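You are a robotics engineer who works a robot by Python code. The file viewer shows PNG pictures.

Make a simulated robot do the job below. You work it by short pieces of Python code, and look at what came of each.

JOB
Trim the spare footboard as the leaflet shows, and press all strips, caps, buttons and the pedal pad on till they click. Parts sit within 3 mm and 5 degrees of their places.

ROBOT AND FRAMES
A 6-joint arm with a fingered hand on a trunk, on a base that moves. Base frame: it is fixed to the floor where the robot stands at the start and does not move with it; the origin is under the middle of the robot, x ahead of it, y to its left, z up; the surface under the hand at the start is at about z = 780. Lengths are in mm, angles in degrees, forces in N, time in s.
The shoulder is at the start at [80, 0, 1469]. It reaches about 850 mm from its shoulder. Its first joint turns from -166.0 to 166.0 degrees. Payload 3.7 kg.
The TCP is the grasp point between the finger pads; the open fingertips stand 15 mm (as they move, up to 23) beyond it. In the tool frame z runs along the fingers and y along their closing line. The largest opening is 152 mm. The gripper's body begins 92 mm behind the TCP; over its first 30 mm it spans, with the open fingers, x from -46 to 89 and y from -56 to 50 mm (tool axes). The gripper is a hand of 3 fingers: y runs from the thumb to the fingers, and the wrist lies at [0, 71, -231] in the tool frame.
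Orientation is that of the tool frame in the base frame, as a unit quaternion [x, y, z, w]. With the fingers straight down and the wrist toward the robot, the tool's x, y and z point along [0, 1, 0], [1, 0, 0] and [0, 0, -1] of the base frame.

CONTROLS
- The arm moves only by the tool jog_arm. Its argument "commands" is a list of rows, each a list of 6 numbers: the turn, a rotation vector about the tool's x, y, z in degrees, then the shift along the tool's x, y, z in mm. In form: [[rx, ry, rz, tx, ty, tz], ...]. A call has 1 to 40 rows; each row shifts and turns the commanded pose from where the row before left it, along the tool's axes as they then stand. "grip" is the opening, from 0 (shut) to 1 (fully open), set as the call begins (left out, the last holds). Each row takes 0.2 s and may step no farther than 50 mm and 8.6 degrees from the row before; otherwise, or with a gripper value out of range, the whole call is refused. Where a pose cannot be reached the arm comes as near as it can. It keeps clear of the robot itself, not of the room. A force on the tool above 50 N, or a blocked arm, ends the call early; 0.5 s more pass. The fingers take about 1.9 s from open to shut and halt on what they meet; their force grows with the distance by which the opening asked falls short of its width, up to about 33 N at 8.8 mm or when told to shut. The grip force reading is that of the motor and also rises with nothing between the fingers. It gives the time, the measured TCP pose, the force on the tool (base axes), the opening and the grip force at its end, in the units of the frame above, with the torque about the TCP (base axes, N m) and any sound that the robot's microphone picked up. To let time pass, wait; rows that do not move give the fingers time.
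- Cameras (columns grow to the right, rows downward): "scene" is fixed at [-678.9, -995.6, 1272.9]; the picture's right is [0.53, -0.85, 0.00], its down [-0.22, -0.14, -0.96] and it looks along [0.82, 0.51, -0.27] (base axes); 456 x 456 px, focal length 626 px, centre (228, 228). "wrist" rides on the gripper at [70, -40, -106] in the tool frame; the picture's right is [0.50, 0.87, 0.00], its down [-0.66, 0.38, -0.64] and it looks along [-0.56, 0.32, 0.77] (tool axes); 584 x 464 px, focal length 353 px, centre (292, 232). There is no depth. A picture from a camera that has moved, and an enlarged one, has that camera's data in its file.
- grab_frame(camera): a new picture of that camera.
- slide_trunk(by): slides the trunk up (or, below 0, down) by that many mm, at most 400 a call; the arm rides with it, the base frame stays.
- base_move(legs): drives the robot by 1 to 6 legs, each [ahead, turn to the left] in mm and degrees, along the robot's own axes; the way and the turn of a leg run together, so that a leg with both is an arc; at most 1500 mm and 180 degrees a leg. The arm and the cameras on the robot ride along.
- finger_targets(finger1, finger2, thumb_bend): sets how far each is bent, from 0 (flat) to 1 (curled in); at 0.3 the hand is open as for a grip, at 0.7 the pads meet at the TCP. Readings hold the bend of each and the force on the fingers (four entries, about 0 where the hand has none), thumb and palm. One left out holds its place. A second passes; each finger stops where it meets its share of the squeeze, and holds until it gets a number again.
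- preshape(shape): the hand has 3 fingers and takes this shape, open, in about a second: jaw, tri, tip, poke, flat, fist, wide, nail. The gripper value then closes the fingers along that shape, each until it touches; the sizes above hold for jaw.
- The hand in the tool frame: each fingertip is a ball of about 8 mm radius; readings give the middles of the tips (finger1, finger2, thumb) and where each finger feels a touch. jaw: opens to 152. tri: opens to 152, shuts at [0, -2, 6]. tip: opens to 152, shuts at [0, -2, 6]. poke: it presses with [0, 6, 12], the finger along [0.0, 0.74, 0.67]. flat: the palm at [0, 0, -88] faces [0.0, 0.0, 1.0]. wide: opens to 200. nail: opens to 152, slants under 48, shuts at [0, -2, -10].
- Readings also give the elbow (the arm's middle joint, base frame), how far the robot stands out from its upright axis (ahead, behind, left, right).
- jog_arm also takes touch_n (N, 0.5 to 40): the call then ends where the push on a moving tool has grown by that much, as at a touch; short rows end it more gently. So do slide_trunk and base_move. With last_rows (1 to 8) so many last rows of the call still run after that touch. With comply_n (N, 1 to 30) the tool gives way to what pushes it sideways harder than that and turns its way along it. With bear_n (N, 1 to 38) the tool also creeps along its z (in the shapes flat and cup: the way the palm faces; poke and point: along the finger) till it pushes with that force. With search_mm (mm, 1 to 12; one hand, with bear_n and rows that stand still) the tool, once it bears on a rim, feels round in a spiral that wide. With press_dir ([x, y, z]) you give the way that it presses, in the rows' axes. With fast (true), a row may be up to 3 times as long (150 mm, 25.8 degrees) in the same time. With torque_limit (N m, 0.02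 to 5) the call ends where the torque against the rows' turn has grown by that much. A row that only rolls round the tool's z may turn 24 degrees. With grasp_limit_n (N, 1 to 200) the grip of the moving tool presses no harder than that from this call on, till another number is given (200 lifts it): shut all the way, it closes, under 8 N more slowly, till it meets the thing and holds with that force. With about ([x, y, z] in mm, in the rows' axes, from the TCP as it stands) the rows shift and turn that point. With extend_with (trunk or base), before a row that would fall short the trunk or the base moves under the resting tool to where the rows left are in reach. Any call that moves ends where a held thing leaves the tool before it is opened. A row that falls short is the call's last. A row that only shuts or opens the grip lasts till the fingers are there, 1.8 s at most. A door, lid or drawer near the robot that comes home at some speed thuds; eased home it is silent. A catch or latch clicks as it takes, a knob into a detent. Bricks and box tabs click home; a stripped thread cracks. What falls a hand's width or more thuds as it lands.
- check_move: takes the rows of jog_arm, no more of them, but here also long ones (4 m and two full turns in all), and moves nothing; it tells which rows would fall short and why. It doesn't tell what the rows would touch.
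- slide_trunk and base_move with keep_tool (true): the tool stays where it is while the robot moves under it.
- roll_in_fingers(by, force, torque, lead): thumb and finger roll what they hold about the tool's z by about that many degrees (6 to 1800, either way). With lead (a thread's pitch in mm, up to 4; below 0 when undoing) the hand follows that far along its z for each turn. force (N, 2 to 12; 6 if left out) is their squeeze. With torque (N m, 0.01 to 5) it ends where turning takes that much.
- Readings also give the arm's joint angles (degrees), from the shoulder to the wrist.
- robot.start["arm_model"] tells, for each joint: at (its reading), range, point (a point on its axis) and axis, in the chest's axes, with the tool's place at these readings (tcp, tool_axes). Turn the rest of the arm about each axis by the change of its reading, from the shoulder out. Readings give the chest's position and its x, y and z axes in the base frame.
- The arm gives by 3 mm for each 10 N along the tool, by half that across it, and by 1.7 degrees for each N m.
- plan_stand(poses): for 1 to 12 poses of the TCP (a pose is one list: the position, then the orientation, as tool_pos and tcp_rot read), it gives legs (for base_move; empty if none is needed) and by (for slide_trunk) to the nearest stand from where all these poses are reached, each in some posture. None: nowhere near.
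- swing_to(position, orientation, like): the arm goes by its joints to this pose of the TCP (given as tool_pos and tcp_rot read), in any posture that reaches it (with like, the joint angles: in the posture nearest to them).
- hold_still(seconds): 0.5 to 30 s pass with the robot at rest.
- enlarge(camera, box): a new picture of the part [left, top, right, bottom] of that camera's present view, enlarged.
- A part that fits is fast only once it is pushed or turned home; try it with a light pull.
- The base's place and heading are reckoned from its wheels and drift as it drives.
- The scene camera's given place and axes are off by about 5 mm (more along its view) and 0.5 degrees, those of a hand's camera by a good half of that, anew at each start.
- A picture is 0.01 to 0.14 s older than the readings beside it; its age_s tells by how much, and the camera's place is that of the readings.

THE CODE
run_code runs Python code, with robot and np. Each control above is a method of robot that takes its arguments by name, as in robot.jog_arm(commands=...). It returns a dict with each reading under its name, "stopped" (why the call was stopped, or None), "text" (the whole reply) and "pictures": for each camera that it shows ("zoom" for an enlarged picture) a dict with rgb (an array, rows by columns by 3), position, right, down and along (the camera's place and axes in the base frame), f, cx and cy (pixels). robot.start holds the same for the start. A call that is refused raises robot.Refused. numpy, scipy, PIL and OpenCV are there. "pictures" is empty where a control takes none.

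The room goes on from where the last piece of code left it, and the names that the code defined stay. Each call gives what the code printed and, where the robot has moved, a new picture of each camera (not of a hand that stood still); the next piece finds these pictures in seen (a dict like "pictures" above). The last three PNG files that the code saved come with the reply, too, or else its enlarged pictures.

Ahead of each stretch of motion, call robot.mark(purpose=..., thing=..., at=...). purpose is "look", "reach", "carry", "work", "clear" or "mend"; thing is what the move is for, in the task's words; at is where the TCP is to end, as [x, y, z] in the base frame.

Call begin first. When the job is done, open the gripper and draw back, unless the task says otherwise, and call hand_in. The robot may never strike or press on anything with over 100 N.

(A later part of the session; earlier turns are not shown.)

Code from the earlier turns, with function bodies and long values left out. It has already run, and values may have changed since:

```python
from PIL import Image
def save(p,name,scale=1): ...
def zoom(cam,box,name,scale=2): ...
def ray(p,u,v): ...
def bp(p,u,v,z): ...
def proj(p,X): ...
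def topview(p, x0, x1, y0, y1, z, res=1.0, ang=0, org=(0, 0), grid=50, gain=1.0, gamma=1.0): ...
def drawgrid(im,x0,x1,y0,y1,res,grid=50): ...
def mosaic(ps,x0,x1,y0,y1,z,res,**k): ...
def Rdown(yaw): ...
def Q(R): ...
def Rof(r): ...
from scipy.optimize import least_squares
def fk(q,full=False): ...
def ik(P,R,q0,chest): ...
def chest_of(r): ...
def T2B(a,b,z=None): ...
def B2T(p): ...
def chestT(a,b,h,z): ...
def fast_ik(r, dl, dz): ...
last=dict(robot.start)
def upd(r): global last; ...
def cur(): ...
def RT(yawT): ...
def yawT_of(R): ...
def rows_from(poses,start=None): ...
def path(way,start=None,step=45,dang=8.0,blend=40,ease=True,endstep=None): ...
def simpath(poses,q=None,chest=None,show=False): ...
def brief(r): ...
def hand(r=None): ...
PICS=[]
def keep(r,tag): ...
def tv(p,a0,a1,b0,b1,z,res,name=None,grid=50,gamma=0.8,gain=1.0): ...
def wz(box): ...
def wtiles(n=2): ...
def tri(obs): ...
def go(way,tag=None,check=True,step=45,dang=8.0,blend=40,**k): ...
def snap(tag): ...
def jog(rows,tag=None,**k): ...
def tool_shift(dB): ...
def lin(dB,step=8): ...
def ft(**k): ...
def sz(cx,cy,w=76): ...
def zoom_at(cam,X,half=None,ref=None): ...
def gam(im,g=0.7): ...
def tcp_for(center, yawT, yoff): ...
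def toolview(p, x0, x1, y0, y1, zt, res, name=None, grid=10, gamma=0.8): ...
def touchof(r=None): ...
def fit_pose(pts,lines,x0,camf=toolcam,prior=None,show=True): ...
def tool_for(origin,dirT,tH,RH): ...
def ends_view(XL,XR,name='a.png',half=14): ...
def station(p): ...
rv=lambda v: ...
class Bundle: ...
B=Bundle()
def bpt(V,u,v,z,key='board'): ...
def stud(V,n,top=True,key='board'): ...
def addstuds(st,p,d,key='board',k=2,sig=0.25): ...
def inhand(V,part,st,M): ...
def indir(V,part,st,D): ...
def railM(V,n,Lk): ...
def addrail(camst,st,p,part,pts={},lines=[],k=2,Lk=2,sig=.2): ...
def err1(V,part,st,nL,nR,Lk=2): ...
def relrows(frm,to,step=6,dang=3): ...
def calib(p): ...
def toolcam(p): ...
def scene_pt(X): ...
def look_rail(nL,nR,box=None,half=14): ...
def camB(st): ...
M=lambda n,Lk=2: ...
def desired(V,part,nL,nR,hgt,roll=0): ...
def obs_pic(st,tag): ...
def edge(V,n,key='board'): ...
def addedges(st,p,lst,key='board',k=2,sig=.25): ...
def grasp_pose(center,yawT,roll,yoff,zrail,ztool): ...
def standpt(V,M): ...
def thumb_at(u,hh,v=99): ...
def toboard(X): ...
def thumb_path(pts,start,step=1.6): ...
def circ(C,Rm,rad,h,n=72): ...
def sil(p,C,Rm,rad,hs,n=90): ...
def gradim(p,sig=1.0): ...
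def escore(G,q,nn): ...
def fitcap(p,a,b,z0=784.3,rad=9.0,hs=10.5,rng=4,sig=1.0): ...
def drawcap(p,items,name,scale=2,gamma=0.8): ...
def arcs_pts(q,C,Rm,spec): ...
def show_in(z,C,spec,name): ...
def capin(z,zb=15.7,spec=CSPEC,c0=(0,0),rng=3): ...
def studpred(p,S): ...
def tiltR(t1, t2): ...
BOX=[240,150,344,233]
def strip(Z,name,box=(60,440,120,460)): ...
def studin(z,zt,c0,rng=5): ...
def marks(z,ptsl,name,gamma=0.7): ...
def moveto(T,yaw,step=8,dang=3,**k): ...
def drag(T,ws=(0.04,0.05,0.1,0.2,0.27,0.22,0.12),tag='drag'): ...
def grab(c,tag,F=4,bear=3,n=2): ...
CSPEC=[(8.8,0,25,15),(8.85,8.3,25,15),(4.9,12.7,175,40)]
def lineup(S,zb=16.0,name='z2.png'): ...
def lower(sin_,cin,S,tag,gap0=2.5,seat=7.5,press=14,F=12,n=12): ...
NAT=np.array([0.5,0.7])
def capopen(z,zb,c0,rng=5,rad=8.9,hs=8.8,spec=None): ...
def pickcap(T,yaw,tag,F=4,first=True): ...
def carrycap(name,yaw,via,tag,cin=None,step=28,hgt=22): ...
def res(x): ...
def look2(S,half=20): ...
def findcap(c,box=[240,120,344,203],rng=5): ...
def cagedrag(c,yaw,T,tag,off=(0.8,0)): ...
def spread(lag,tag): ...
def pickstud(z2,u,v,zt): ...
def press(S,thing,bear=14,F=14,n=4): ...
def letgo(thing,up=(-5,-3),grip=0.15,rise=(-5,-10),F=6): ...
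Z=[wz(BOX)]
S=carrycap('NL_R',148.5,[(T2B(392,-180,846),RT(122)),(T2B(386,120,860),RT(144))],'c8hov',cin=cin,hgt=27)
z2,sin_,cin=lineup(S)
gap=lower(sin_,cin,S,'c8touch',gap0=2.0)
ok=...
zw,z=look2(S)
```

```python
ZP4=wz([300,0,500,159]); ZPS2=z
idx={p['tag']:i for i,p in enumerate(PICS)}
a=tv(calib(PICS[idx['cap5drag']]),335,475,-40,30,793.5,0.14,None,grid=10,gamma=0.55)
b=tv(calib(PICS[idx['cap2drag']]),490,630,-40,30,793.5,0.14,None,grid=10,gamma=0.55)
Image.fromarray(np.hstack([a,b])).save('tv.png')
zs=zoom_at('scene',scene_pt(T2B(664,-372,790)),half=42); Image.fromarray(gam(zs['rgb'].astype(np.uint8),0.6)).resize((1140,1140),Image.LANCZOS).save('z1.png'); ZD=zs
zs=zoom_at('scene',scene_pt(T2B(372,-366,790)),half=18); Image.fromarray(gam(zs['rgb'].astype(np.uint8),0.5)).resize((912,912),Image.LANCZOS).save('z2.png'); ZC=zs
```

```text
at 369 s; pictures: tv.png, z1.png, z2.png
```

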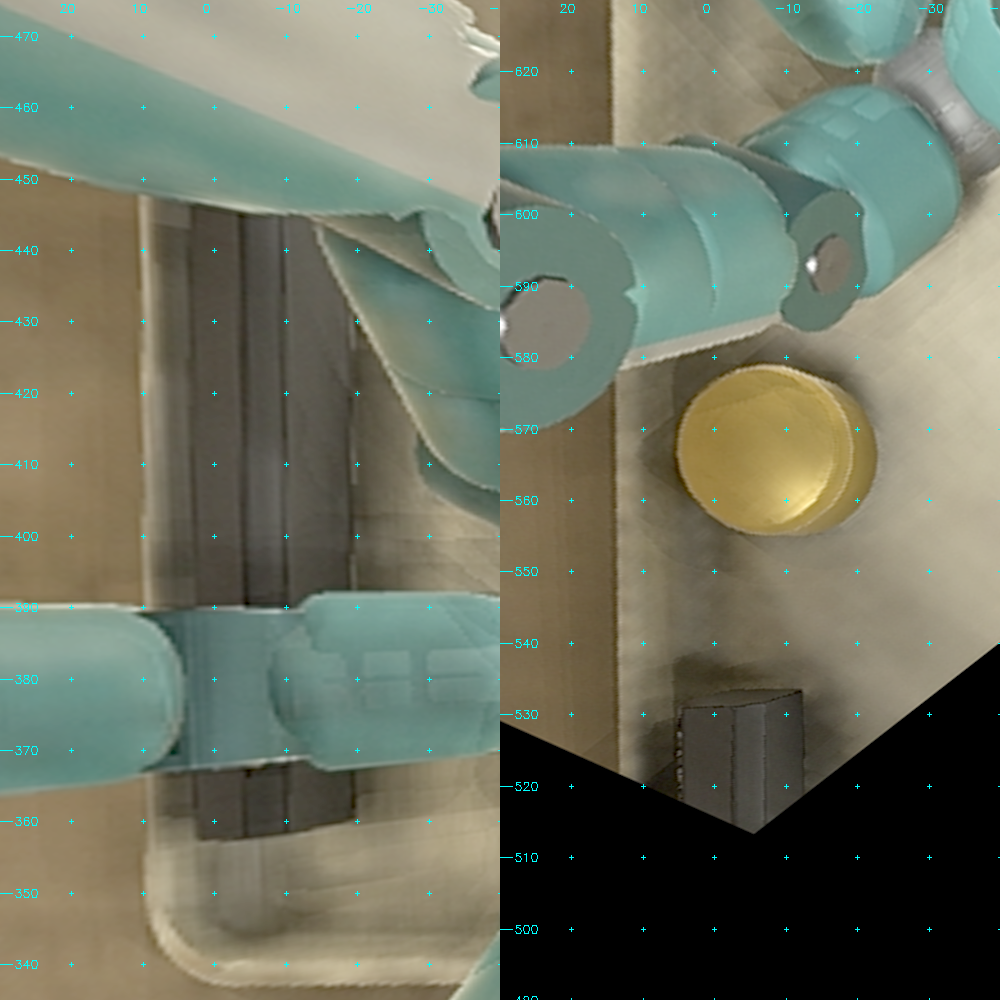

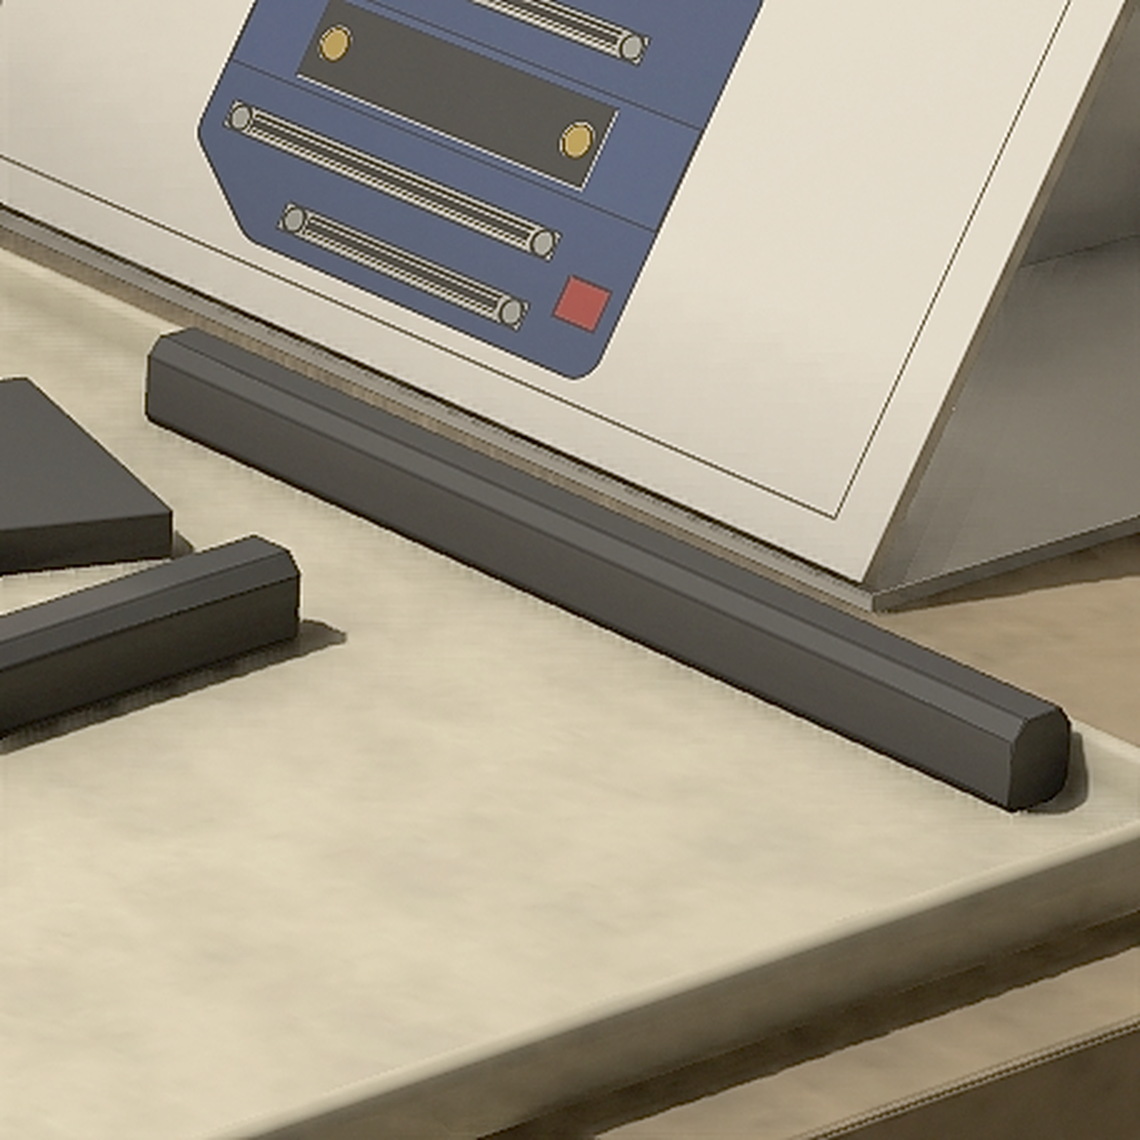

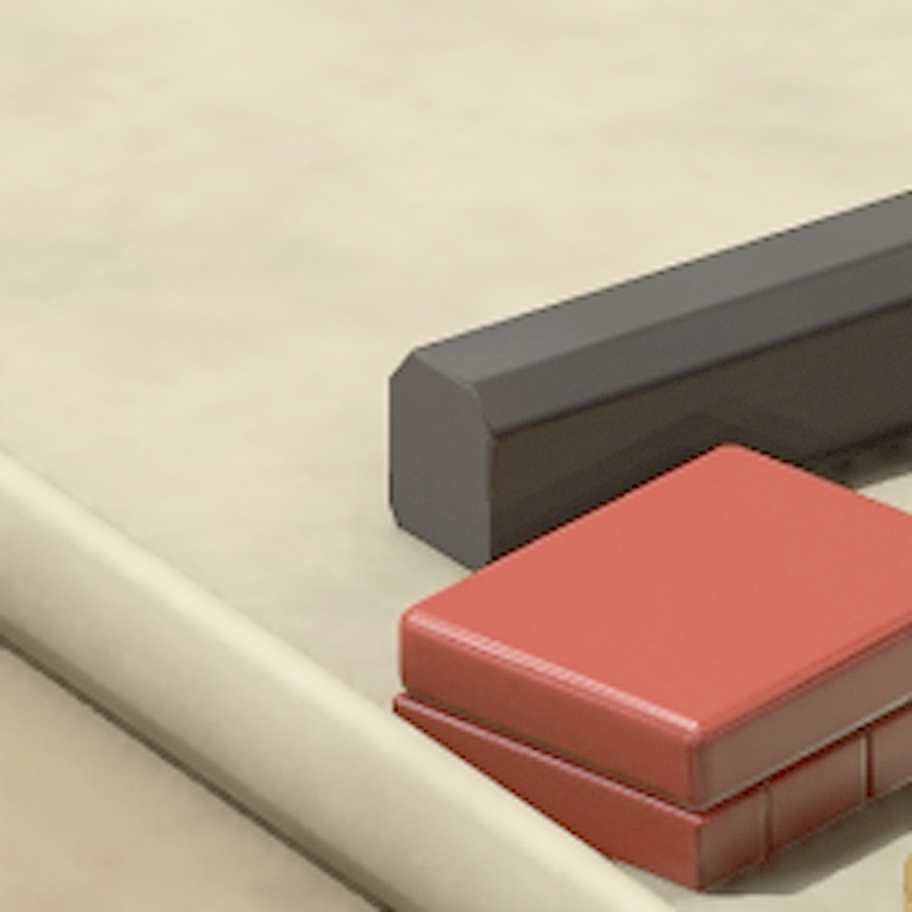

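```python
r=letgo('grey cap',grip=0.13,rise=(-6,-12,-8))
robot.mark(purpose='reach',thing='long rubber strip',at=T2B(538,-92,802).tolist())
way=[(T2B(390,170,872),RT(143)),(T2B(525,-70,858),RT(94)),(T2B(538,-92,832),RT(90))]
r=go(way,tag='Bpre',step=42,blend=40,grip=0.21); hand()
pc=calib(PICS[-1]); tv(pc,480,690,-135,-55,799.8,0.19,'tv.png',grid=10,gamma=0.55)
zB1=zoom_at('wrist',T2B(655,-97,792),half=45); zB2=zoom_at('wrist',T2B(522,-97,792),half=55)
Image.fromarray(np.hstack([gam(zB1['rgb'].astype(np.uint8),0.5),gam(zB2['rgb'].astype(np.uint8),0.5)])).save('z2.png')
```

```text
t 370.2 T [368.4 203.  825.2] yawT 148.49 tilt [0.09 0.08] F [-0.7, -0.7, 0.1] w 16.3 gf 6.2 stop None
    touch: [[8.3, 4.6, 6.4], [-7.4, 4.6, 7.3], [0.3, -8.0, 6.9]] | joints allow a turn about the tool's z of: [20.0, -60.0]
t 370.9 T [369.6 204.6 825.7] yawT 148.63 tilt [0.25 0.07] F [-1.1, 0.3, -0.7] w 18.3 gf 0.1 stop None
    mean force: [-0.88, -0.75, -0.45] | touch: [[8.4, 4.1, 8.7], -, -] | joints allow a turn about the tool's z of: [20.0, -60.0]
   tips [[13.9, 9.4, 4.6], [-11.8, 7.7, 4.8], [-0.1, -16.3, 5.2]] ff [0.5, 0.1, 0.0, 0.0, 0.1, 0.0] bend [0.66, 0.67, 0.65] q [-59.5, 4.8, 0.0, 105.2, -40.4, -100.2, -108.6] chest z 1335.9 tq [-0.01, -0.01, 0.05]
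t 372.0 T [369.3 205.1 850.6] yawT 148.63 tilt [0.17 0.15] F [0.1, 0.2, -0.4] w 18.2 gf 0.1 stop None
    joints allow a turn about the tool's z of: [10.0, -60.0]
t 374.6 T [536.9 -91.4 832.6] yawT 90.40 tilt [-0.11 -0.02] F [0.7, 0.2, 0.1] w 30.7 gf 0.0 stop None
    joints allow a turn about the tool's z of: [30.0, -70.0]
   tips [[21.1, 11.8, 6.2], [-21.7, 11.5, 6.1], [0.2, -25.3, 6.0]] ff [0.1, 0.0, 0.0, 0.1, 0.0, 0.0] bend [0.62, 0.62, 0.62] q [-6.8, 23.6, 0.0, 79.7, -40.6, -98.9, -100.1] chest z 1335.9 tq [0.02, -0.01, 0.0]
at 375 s; pictures: scene, wrist, tv.png, z2.png
```

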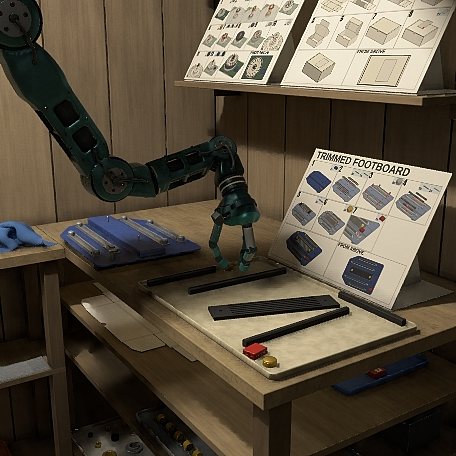

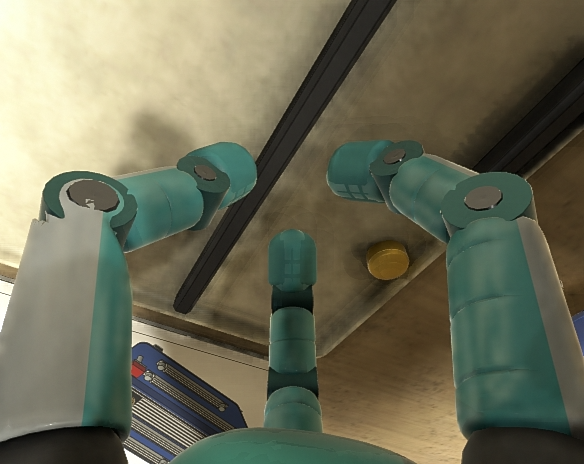

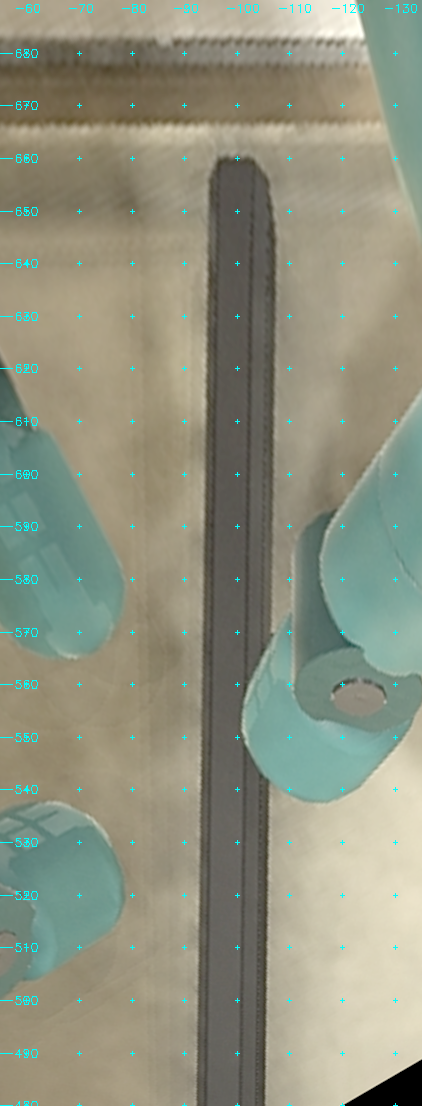

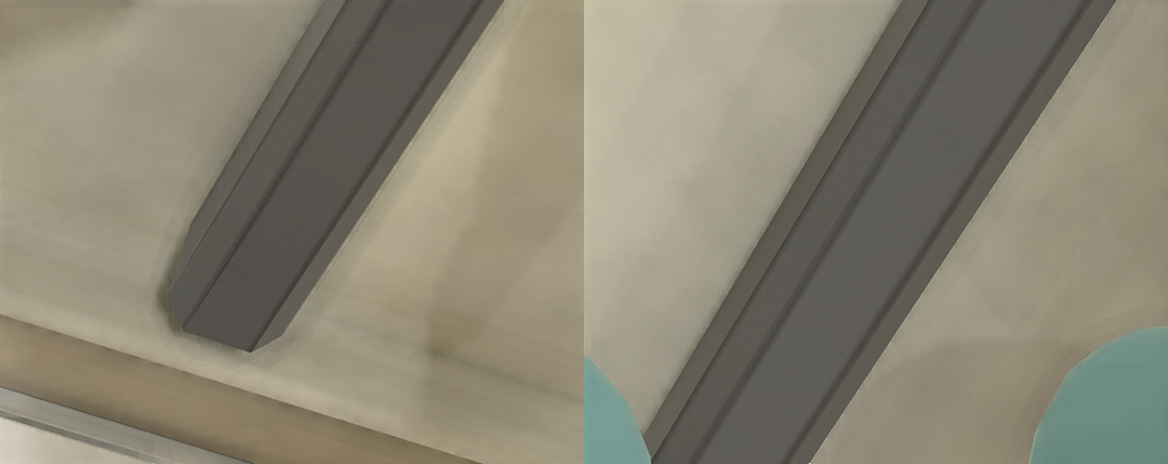

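```python
def ldist(p,A,Bp,uv):
    a,b=proj(p,A),proj(p,Bp); d=(b-a)/np.linalg.norm(b-a); return (np.array(uv)-a)@np.array([-d[1],d[0]])
ZF=783.8
c1_,c2_,cs=calib(zB1),calib(zB2),calib(ZC)
def res(x):
    b0,b1,aend,w,hs,wt,H,ca,cb,cz,ch=x; out=[]
    pt=lambda a,y,h: T2B(a,b0+(b1-b0)*(a-500)/160+y,ZF+h)
    E={'bl':(-w,ch),'sl':(-w,hs),'tl':(-wt,H),'tr':(wt,H),'sr':(w,hs)}
    for p,L in ((c2_,{'bl':[(313,0)],'sl':[(344,0),(63,463)],'tl':[(393,0),(109,463)],'tr':[(503,0),(198,463)],'sr':[(533,0),(224,463)]}),(c1_,{'bl':[(320,0),(190,225)],'sl':[(345,0)],'tl':[(387,0)],'tr':[(477,0)],'sr':[(504,0)]})):
        for k,v in L.items():
            for uv in v: out.append(ldist(p,pt(490,*E[k]),pt(660,*E[k]),uv))
    for k,uv in {'tl':(185,331),'tr':(252,351),'sl':(167,298),'sr':(283,336),'bl':(190,225)}.items(): out+=list(proj(c1_,pt(aend,*E[k]))-uv)
    for (y,h),uv in [((wt,H),(415,350)),((-wt,H),(476,388)),((w,hs),(390,378)),((-w,hs),(492,438)),((w,ch),(390,510)),((w-ch*.7,0),(398,526))]:
        out+=list((proj(cs,T2B(ca-y*0.04,cb+y,ZF+cz+h))-np.array(uv)/2)*2)
    out.append(cz/0.5)
    return np.array(out)
s=least_squares(res,[-98,-99.5,661,6,12.5,3.6,16,368,-368,0,1.3]); print(dict(zip('b500 b660 aend w hs wt H ca cb cz ch'.split(),s.x.round(2))),np.abs(s.fun).max(),s.fun.std())
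pc=calib(PICS[idx['cap5drag']]); print('near end',B2T(bp(pc,211,58,785)),B2T(bp(pc,213,100,ZF+12.5)))
```

```text
{'b500': np.float64(-97.15), 'b660': np.float64(-99.09), 'aend': np.float64(663.18), 'w': np.float64(5.98), 'hs': np.float64(10.94), 'wt': np.float64(3.39), 'H': np.float64(13.83), 'ca': np.float64(369.72), 'cb': np.float64(-367.74), 'cz': np.float64(0.13), 'ch': np.float64(1.07)} 3.7321851657240472 1.4757867545617727
near end [ 411.39 -103.23  785.  ] [409.8  -93.15 796.3 ]
at 375 s; pictures: none, as the robot has not moved
```

```python
SW,SHS,SWT,SH=6.0,10.9,3.4,13.9
def over(Cab,yaw,z,yoff=-4.7): 
    return B2T(T2B(Cab[0],Cab[1],z)-RT(yaw)@np.array([0,yoff,0]))
r=moveto(over((536.8,-97.6),89.3,801.8),89.3,step=10,tag='Bdown'); print(B2T(station(PICS[-1])[0]))
r=jog([[0,0,0,0,0,0]]*2,grip=0.0,grasp_limit_n=9,tag='Bgrip'); hand()
z2=wz([220,120,380,247]); Image.fromarray(gam(z2['rgb'].astype(np.uint8),0.55)).resize((1168,928),Image.LANCZOS).save('z2.png')
```

```text
t 375.9 T [537.  -92.9 801.4] yawT 88.76 tilt [-0.22 -0.05] F [-0.4, 0.2, 0.7] w 30.7 gf 0.1 stop None
    joints allow a turn about the tool's z of: [50.0, -70.0]
[536.6  -93.07 800.84]
t 377.2 T [537.5 -93.4 802.3] yawT 88.76 tilt [-0.22 -0.05] F [-0.5, -0.4, 1.0] w 13.8 gf 8.4 stop None
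    mean force: [0.11, 0.04, 0.35] | touch: [-, [-8.5, -0.6, 8.0], [0.8, -12.6, 6.9]] | joints allow a turn about the tool's z of: [50.0, -70.0]
   tips [[14.0, 8.6, 6.1], [-8.7, 5.5, 7.8], [0.6, -20.1, 7.4]] ff [0.0, 2.5, 0.0, 0.0, 2.5, 0.1] bend [0.66, 0.68, 0.65] q [-6.6, 23.7, 0.0, 72.5, -40.2, -94.4, -94.7] chest z 1335.9 tq [-0.03, -0.01, -0.01]
at 377 s; pictures: scene, wrist, z2.png
```

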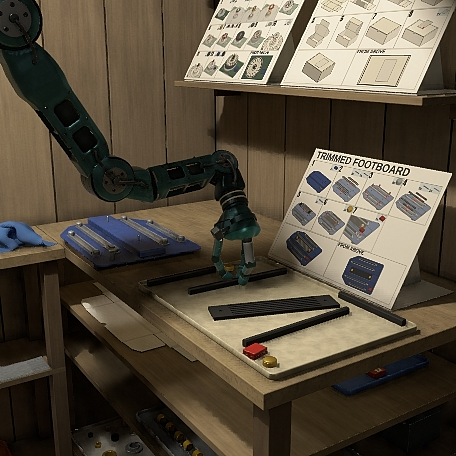

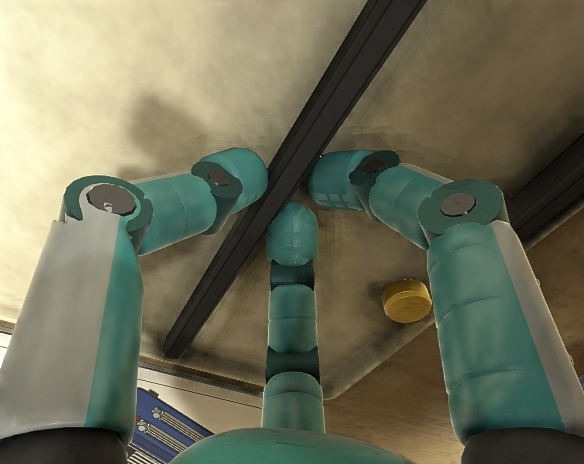

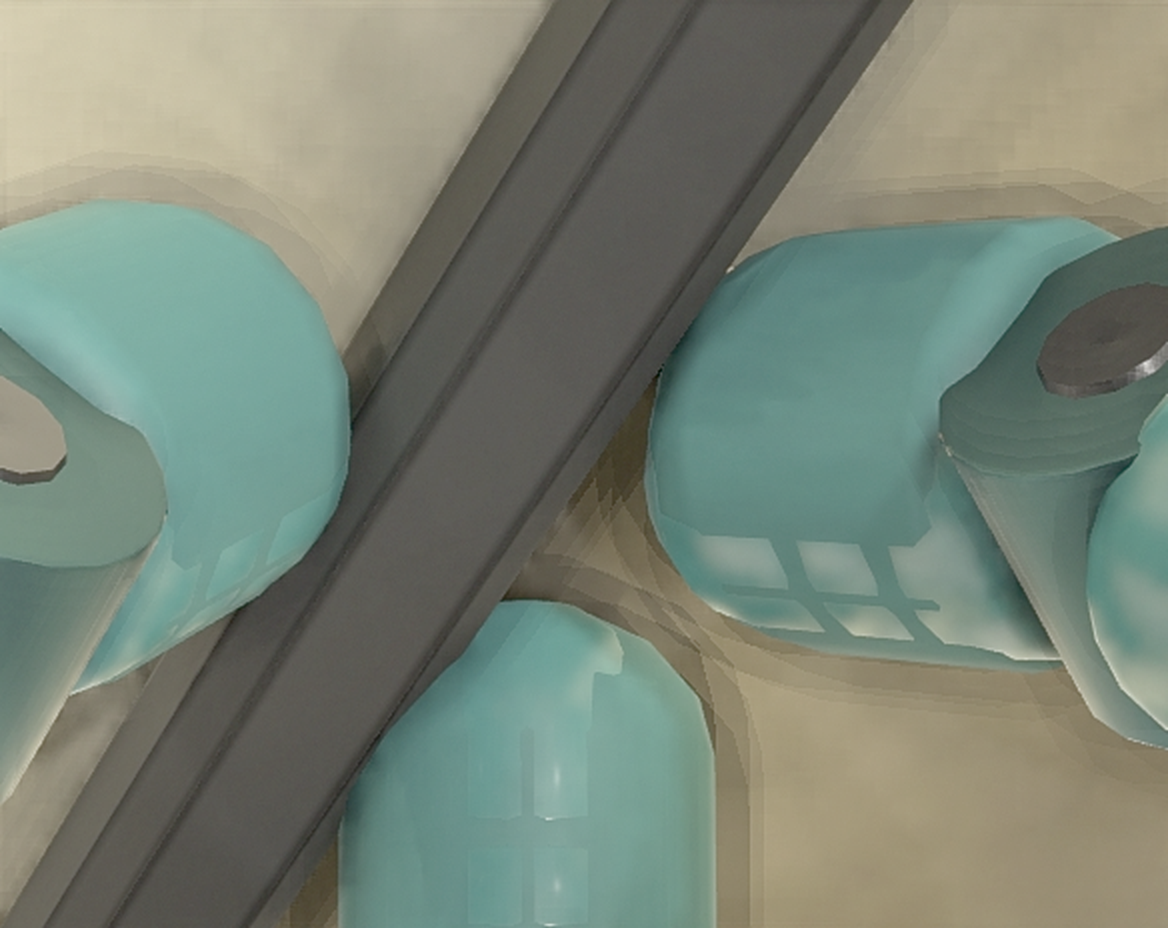

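```python
r=jog([[0,0,0,0,0,0]]*3,tag='Bgrip2'); hand()
def stripin(p,zt=None,name='tv.png',x0=-140,x1=70):
    im=toolview(p,x0,x1,-35,25,zt,0.18,None,grid=10,gamma=0.55); Image.fromarray(im).save(name)
stripin(PICS[-1],cur()[0][2]-ZF-SH)
```

```text
t 378.0 T [537.2 -93.6 801.8] yawT 88.76 tilt [-0.22 -0.05] F [0.5, -0.5, -0.5] w 14.4 gf 8.1 stop None
    mean force: [0.03, -0.12, 0.1] | touch: [[6.0, -1.2, 5.8], [-5.6, -0.8, 6.5], [-0.6, -14.6, 6.3]] | joints allow a turn about the tool's z of: [50.0, -70.0]
   tips [[6.8, 4.3, 2.6], [-6.8, 3.5, 6.8], [0.2, -18.5, 7.1]] ff [4.2, 7.5, 0.1, 0.0, 10.2, 0.0] bend [0.71, 0.7, 0.65] q [-6.6, 23.7, 0.0, 72.4, -40.2, -94.4, -94.6] chest z 1335.9 tq [0.03, 0.01, 0.02]
at 378 s; pictures: scene, wrist, tv.png
```

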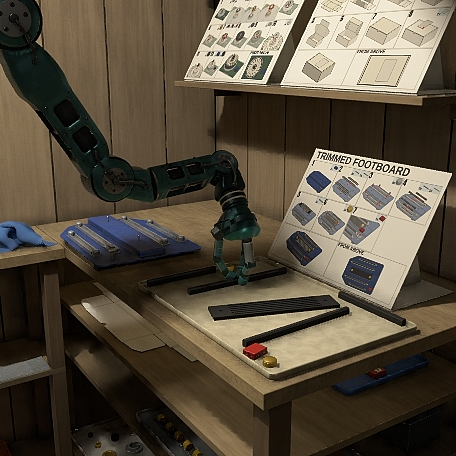

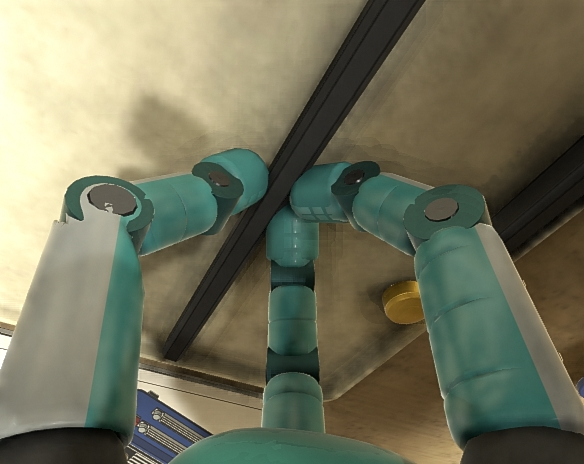

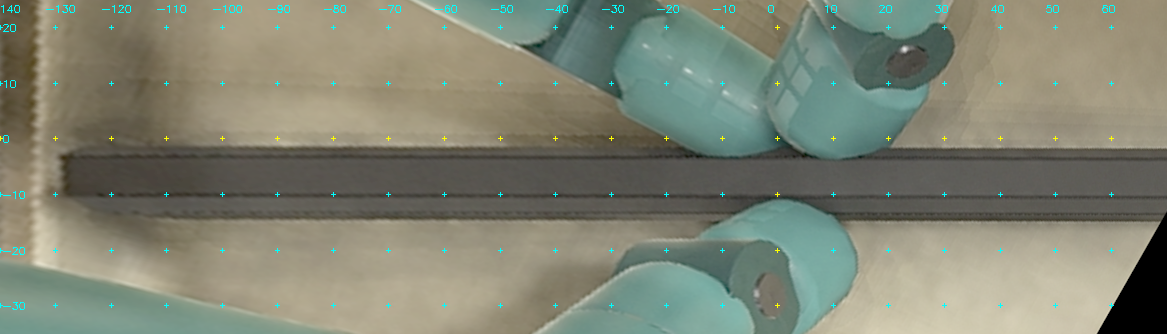

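```python
robot.mark(purpose='carry',thing='long rubber strip',at=(bpt(B.val,67.7,138.8,20)).tolist())
r=jog([[0,0,0,0,0,-4],[0,0,0,0,0,-8]],tag='Blift'); hand()
def toolfit(p,obs,x0):
    """strip in the tool frame from picked edge points. obs: list of (zoom, edge, uv)"""
    pass
zs=zoom_at('scene',scene_pt(T2B(537,-97,802)),half=62); Image.fromarray(gam(zs['rgb'].astype(np.uint8),0.6)).resize((1140,1140),Image.LANCZOS).save('z1.png')
stripin(PICS[-1],17.5-SH)
```

```text
t 378.8 T [537.3 -95.2 812.9] yawT 88.76 tilt [-0.22 -0.05] F [0.0, 1.1, 0.2] w 14.4 gf 8.9 stop None
    touch: [[5.7, -1.9, 5.9], [-6.7, -0.9, 5.6], [-0.4, -13.9, 6.8]] | joints allow a turn about the tool's z of: [40.0, -70.0]
   tips [[6.8, 4.3, 2.6], [-6.8, 3.5, 6.8], [0.2, -18.5, 7.1]] ff [4.1, 7.7, 0.0, 0.0, 10.2, 0.1] bend [0.71, 0.7, 0.65] q [-6.5, 23.7, 0.0, 75.1, -40.3, -96.3, -96.4] chest z 1335.9 tq [0.01, 0.02, -0.03]
at 379 s; pictures: scene, wrist, z1.png, tv.png
```

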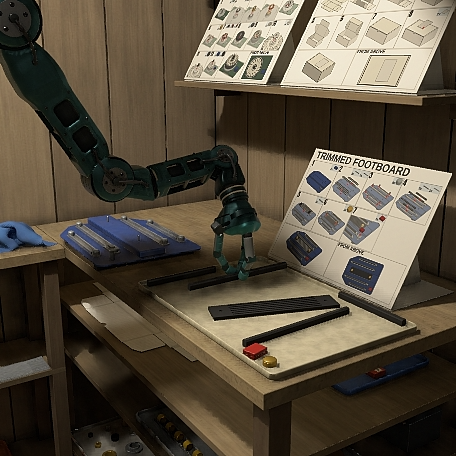

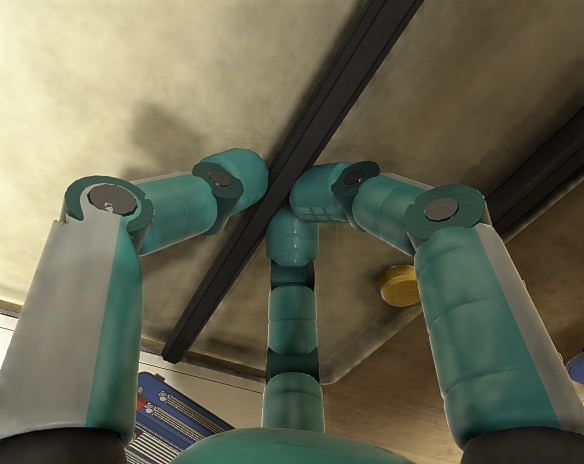

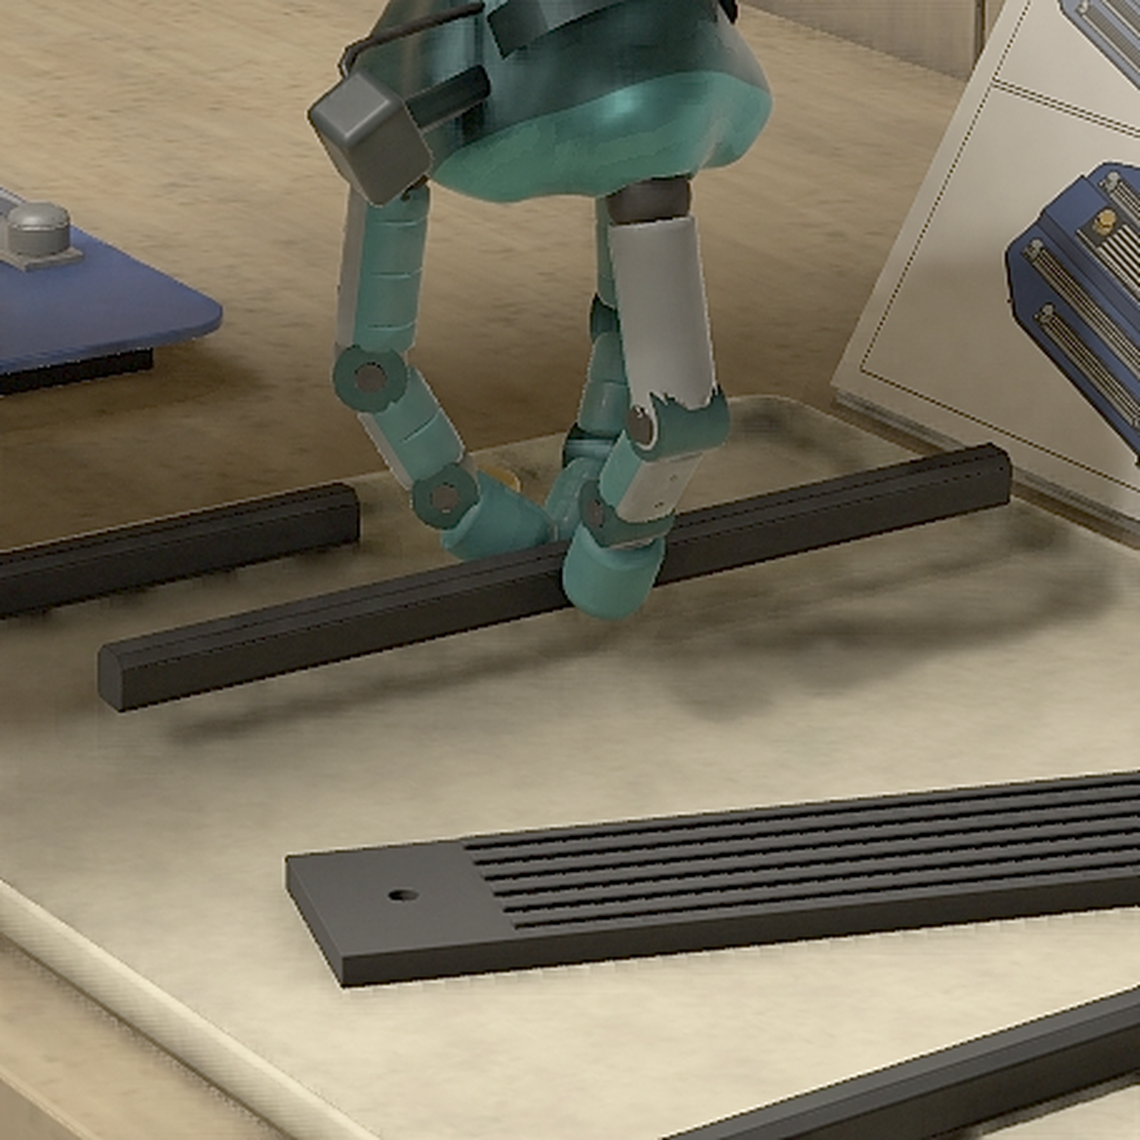

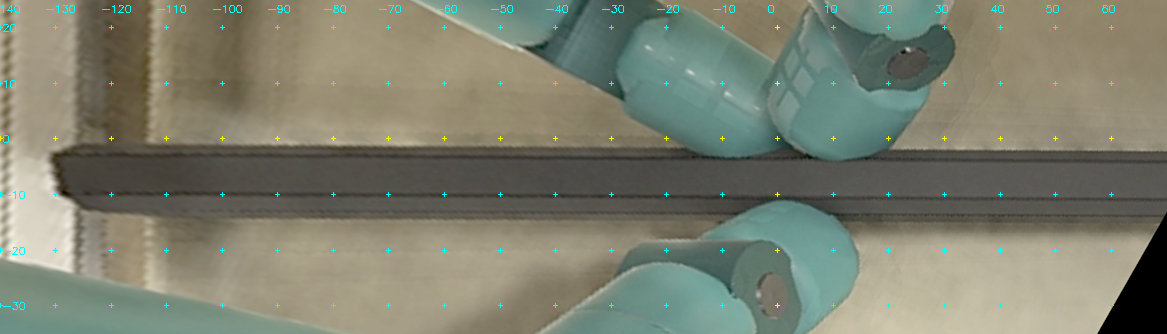

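```python
import inspect
p=snap('B held'); save(p,'w.png') if False else None
Image.fromarray(gam(p['rgb'].astype(np.uint8),0.7)).resize((1168,928),Image.BICUBIC).save('w.png')
s=robot.grab_frame(camera='scene')['pictures']['scene']
Image.fromarray(s['rgb'].astype(np.uint8)).resize((1140,1140),Image.BICUBIC).save('s.png')
stripin(p,10.0)
brief(last); hand()
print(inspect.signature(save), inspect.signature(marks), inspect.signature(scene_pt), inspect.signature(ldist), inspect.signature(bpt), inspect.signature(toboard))
```

```text
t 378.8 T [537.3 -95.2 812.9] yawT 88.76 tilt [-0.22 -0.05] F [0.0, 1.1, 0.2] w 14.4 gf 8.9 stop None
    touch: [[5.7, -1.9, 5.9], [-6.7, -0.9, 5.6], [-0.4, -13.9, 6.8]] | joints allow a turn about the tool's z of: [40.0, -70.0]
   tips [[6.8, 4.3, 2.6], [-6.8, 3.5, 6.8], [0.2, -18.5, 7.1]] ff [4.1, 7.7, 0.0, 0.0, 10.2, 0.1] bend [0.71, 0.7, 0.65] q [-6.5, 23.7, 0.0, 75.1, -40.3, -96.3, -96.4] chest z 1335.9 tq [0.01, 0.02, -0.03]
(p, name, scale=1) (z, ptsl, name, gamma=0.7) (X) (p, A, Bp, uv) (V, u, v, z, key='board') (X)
at 379 s; pictures: w.png, s.png, tv.png
```

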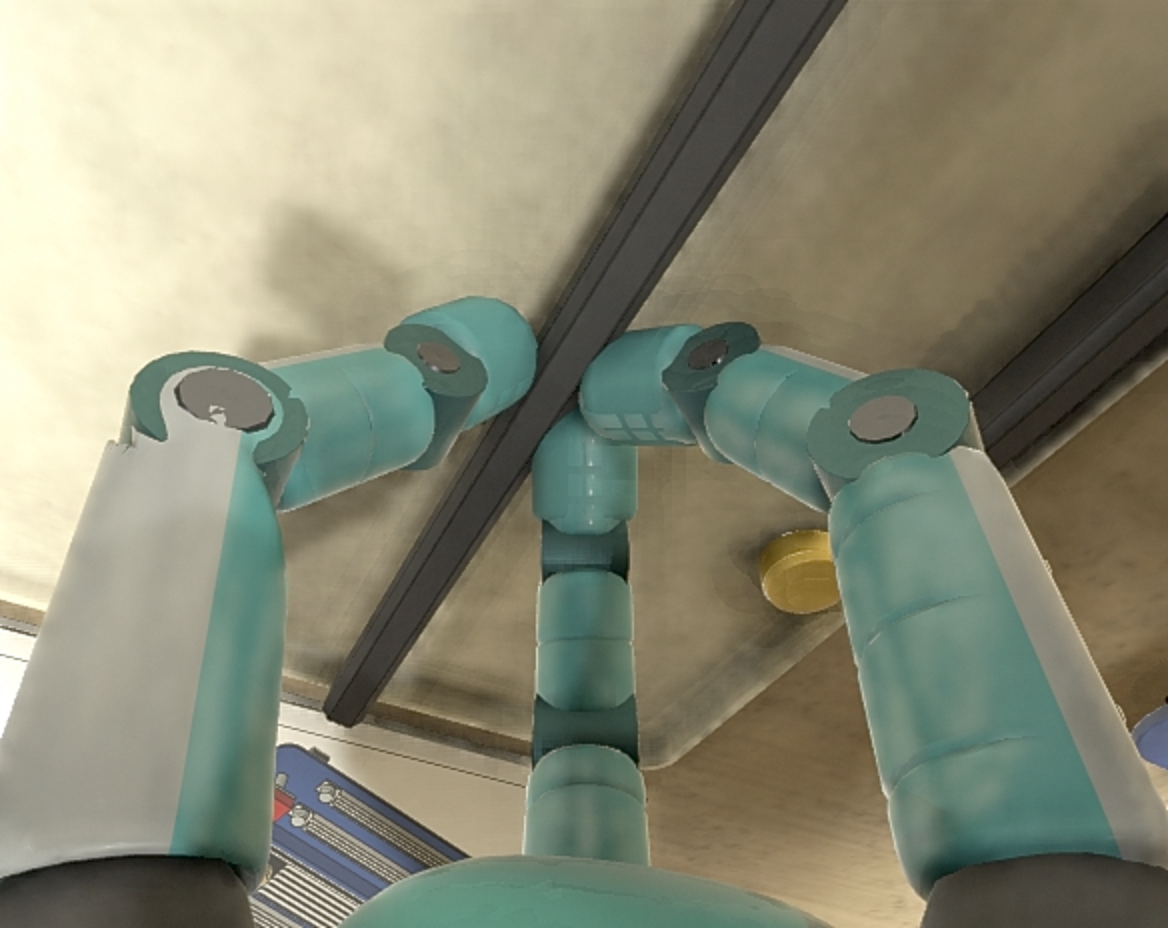

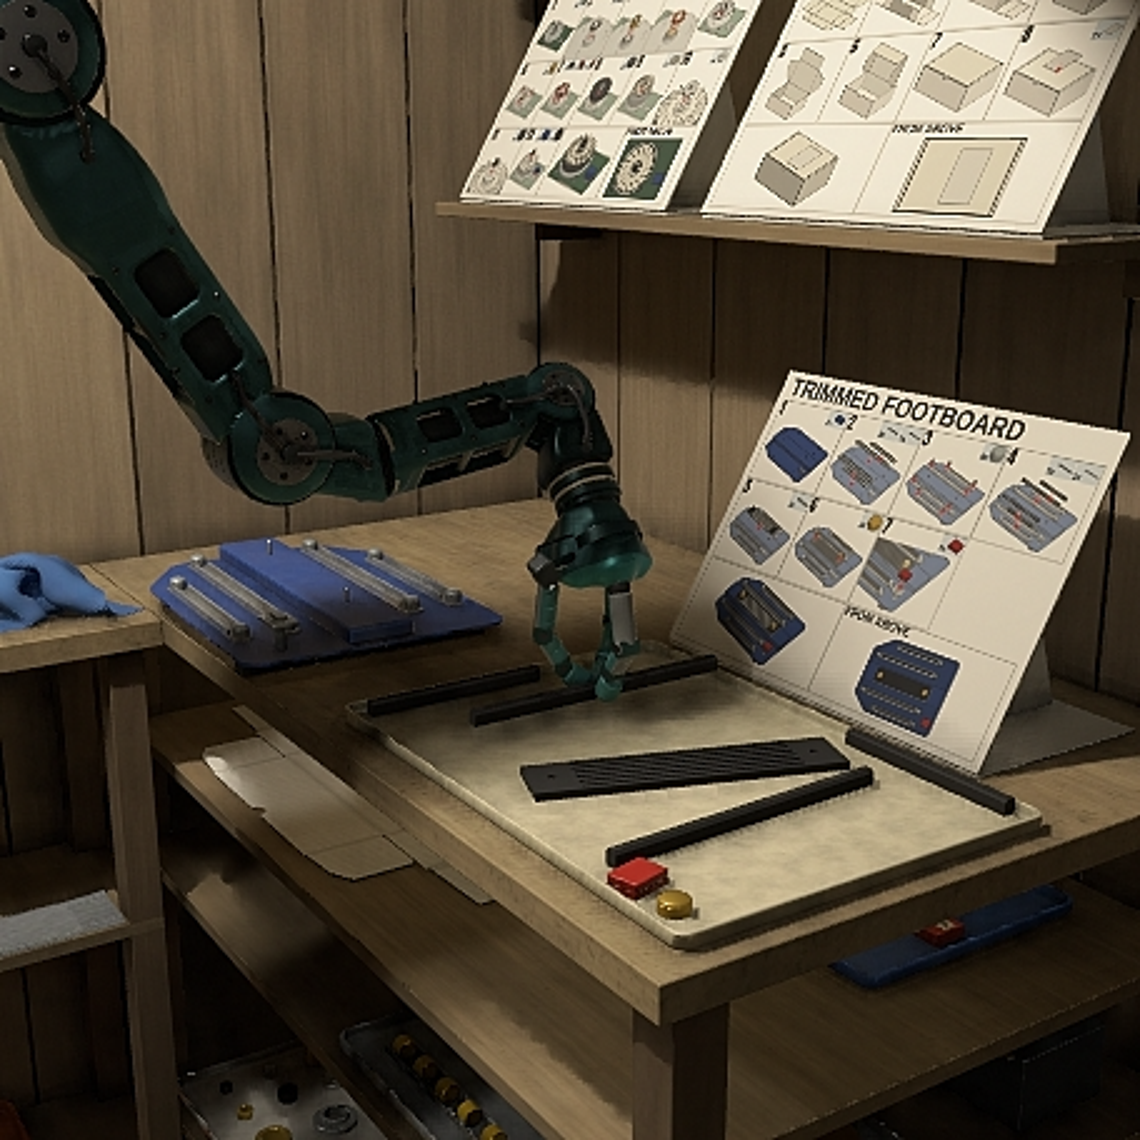

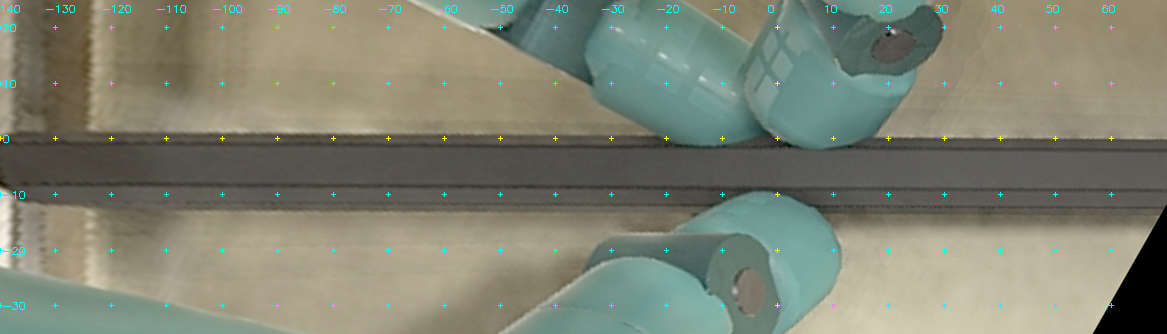

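```python
V=B.val
for u in (67.7,-67.7): print(u,B2T(bpt(V,u,138.8,0)))
print([ (n,B2T(stud(V,n)).round(1)) for n in ('FL_R','FL_L')] if True else '')
```

```text
67.7 [506.93 338.96 804.15]
-67.7 [371.57 342.51 804.15]
[('FL_R', array([503.3, 200.2, 814.3])), ('FL_L', array([510.5, 477.8, 814.3]))]
at 379 s; pictures: none, as the robot has not moved
```

```python
CH={'FL':(67.7,138.8),'NL':(-67.7,138.8),'FS':(115.6,98.9),'NS':(-115.6,98.9)}
def chc(n): return bpt(B.val,CH[n][0],CH[n][1],0)
Rg=RT(178.5); C=chc('FL')
Pg=C-Rg@np.array([-1.5,-6.8,0]); Pg[2]=848
print(B2T(Pg))
way=[(T2B(535,-70,868),RT(92)),(T2B(505,280,882),RT(172)),(T2B(*B2T(Pg)[:2],874),Rg),(Pg,Rg)]
poses=path(way,step=25,dang=5,blend=50); print(len(poses)); print(simpath(poses))
robot.mark(purpose='carry',thing='long rubber strip',at=Pg.tolist())
r=go(way,tag='B hover',step=25,dang=5,blend=50); hand()
p=PICS[-1]; Image.fromarray(gam(p['rgb'].astype(np.uint8),0.7)).resize((1168,928),Image.BICUBIC).save('w.png')
stripin(p,10.0,x0=-160)
```

```text
[500.09 337.64 848.  ]
23
{'err': np.float64(0.0), 'elbow_z': 1026, 'j6': -105, 'j7': 133, 'q': array([ -55.79,   31.89,    0.  ,   68.84,  -30.23,  -74.1 , -129.79])}
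t 383.8 T [498.9 339.  849.1] yawT 178.82 tilt [-0.03  0.16] F [-0.5, -0.8, -0.2] w 13.5 gf 9.1 stop None
    touch: [[5.7, 1.0, 6.1], [-5.1, -1.2, 6.2], [1.1, -13.9, 5.2]] | joints allow a turn about the tool's z of: [60.0, -30.0]
   tips [[6.8, 4.3, 2.6], [-6.8, 3.5, 6.8], [-0.1, -20.3, 7.0]] ff [4.1, 8.6, 0.0, 0.0, 9.9, 0.1] bend [0.71, 0.7, 0.65] q [-55.8, 32.0, 0.0, 68.5, -30.0, -73.7, -129.9] chest z 1335.9 tq [-0.03, -0.03, 0.0]
at 384 s; pictures: scene, wrist, w.png, tv.png
```

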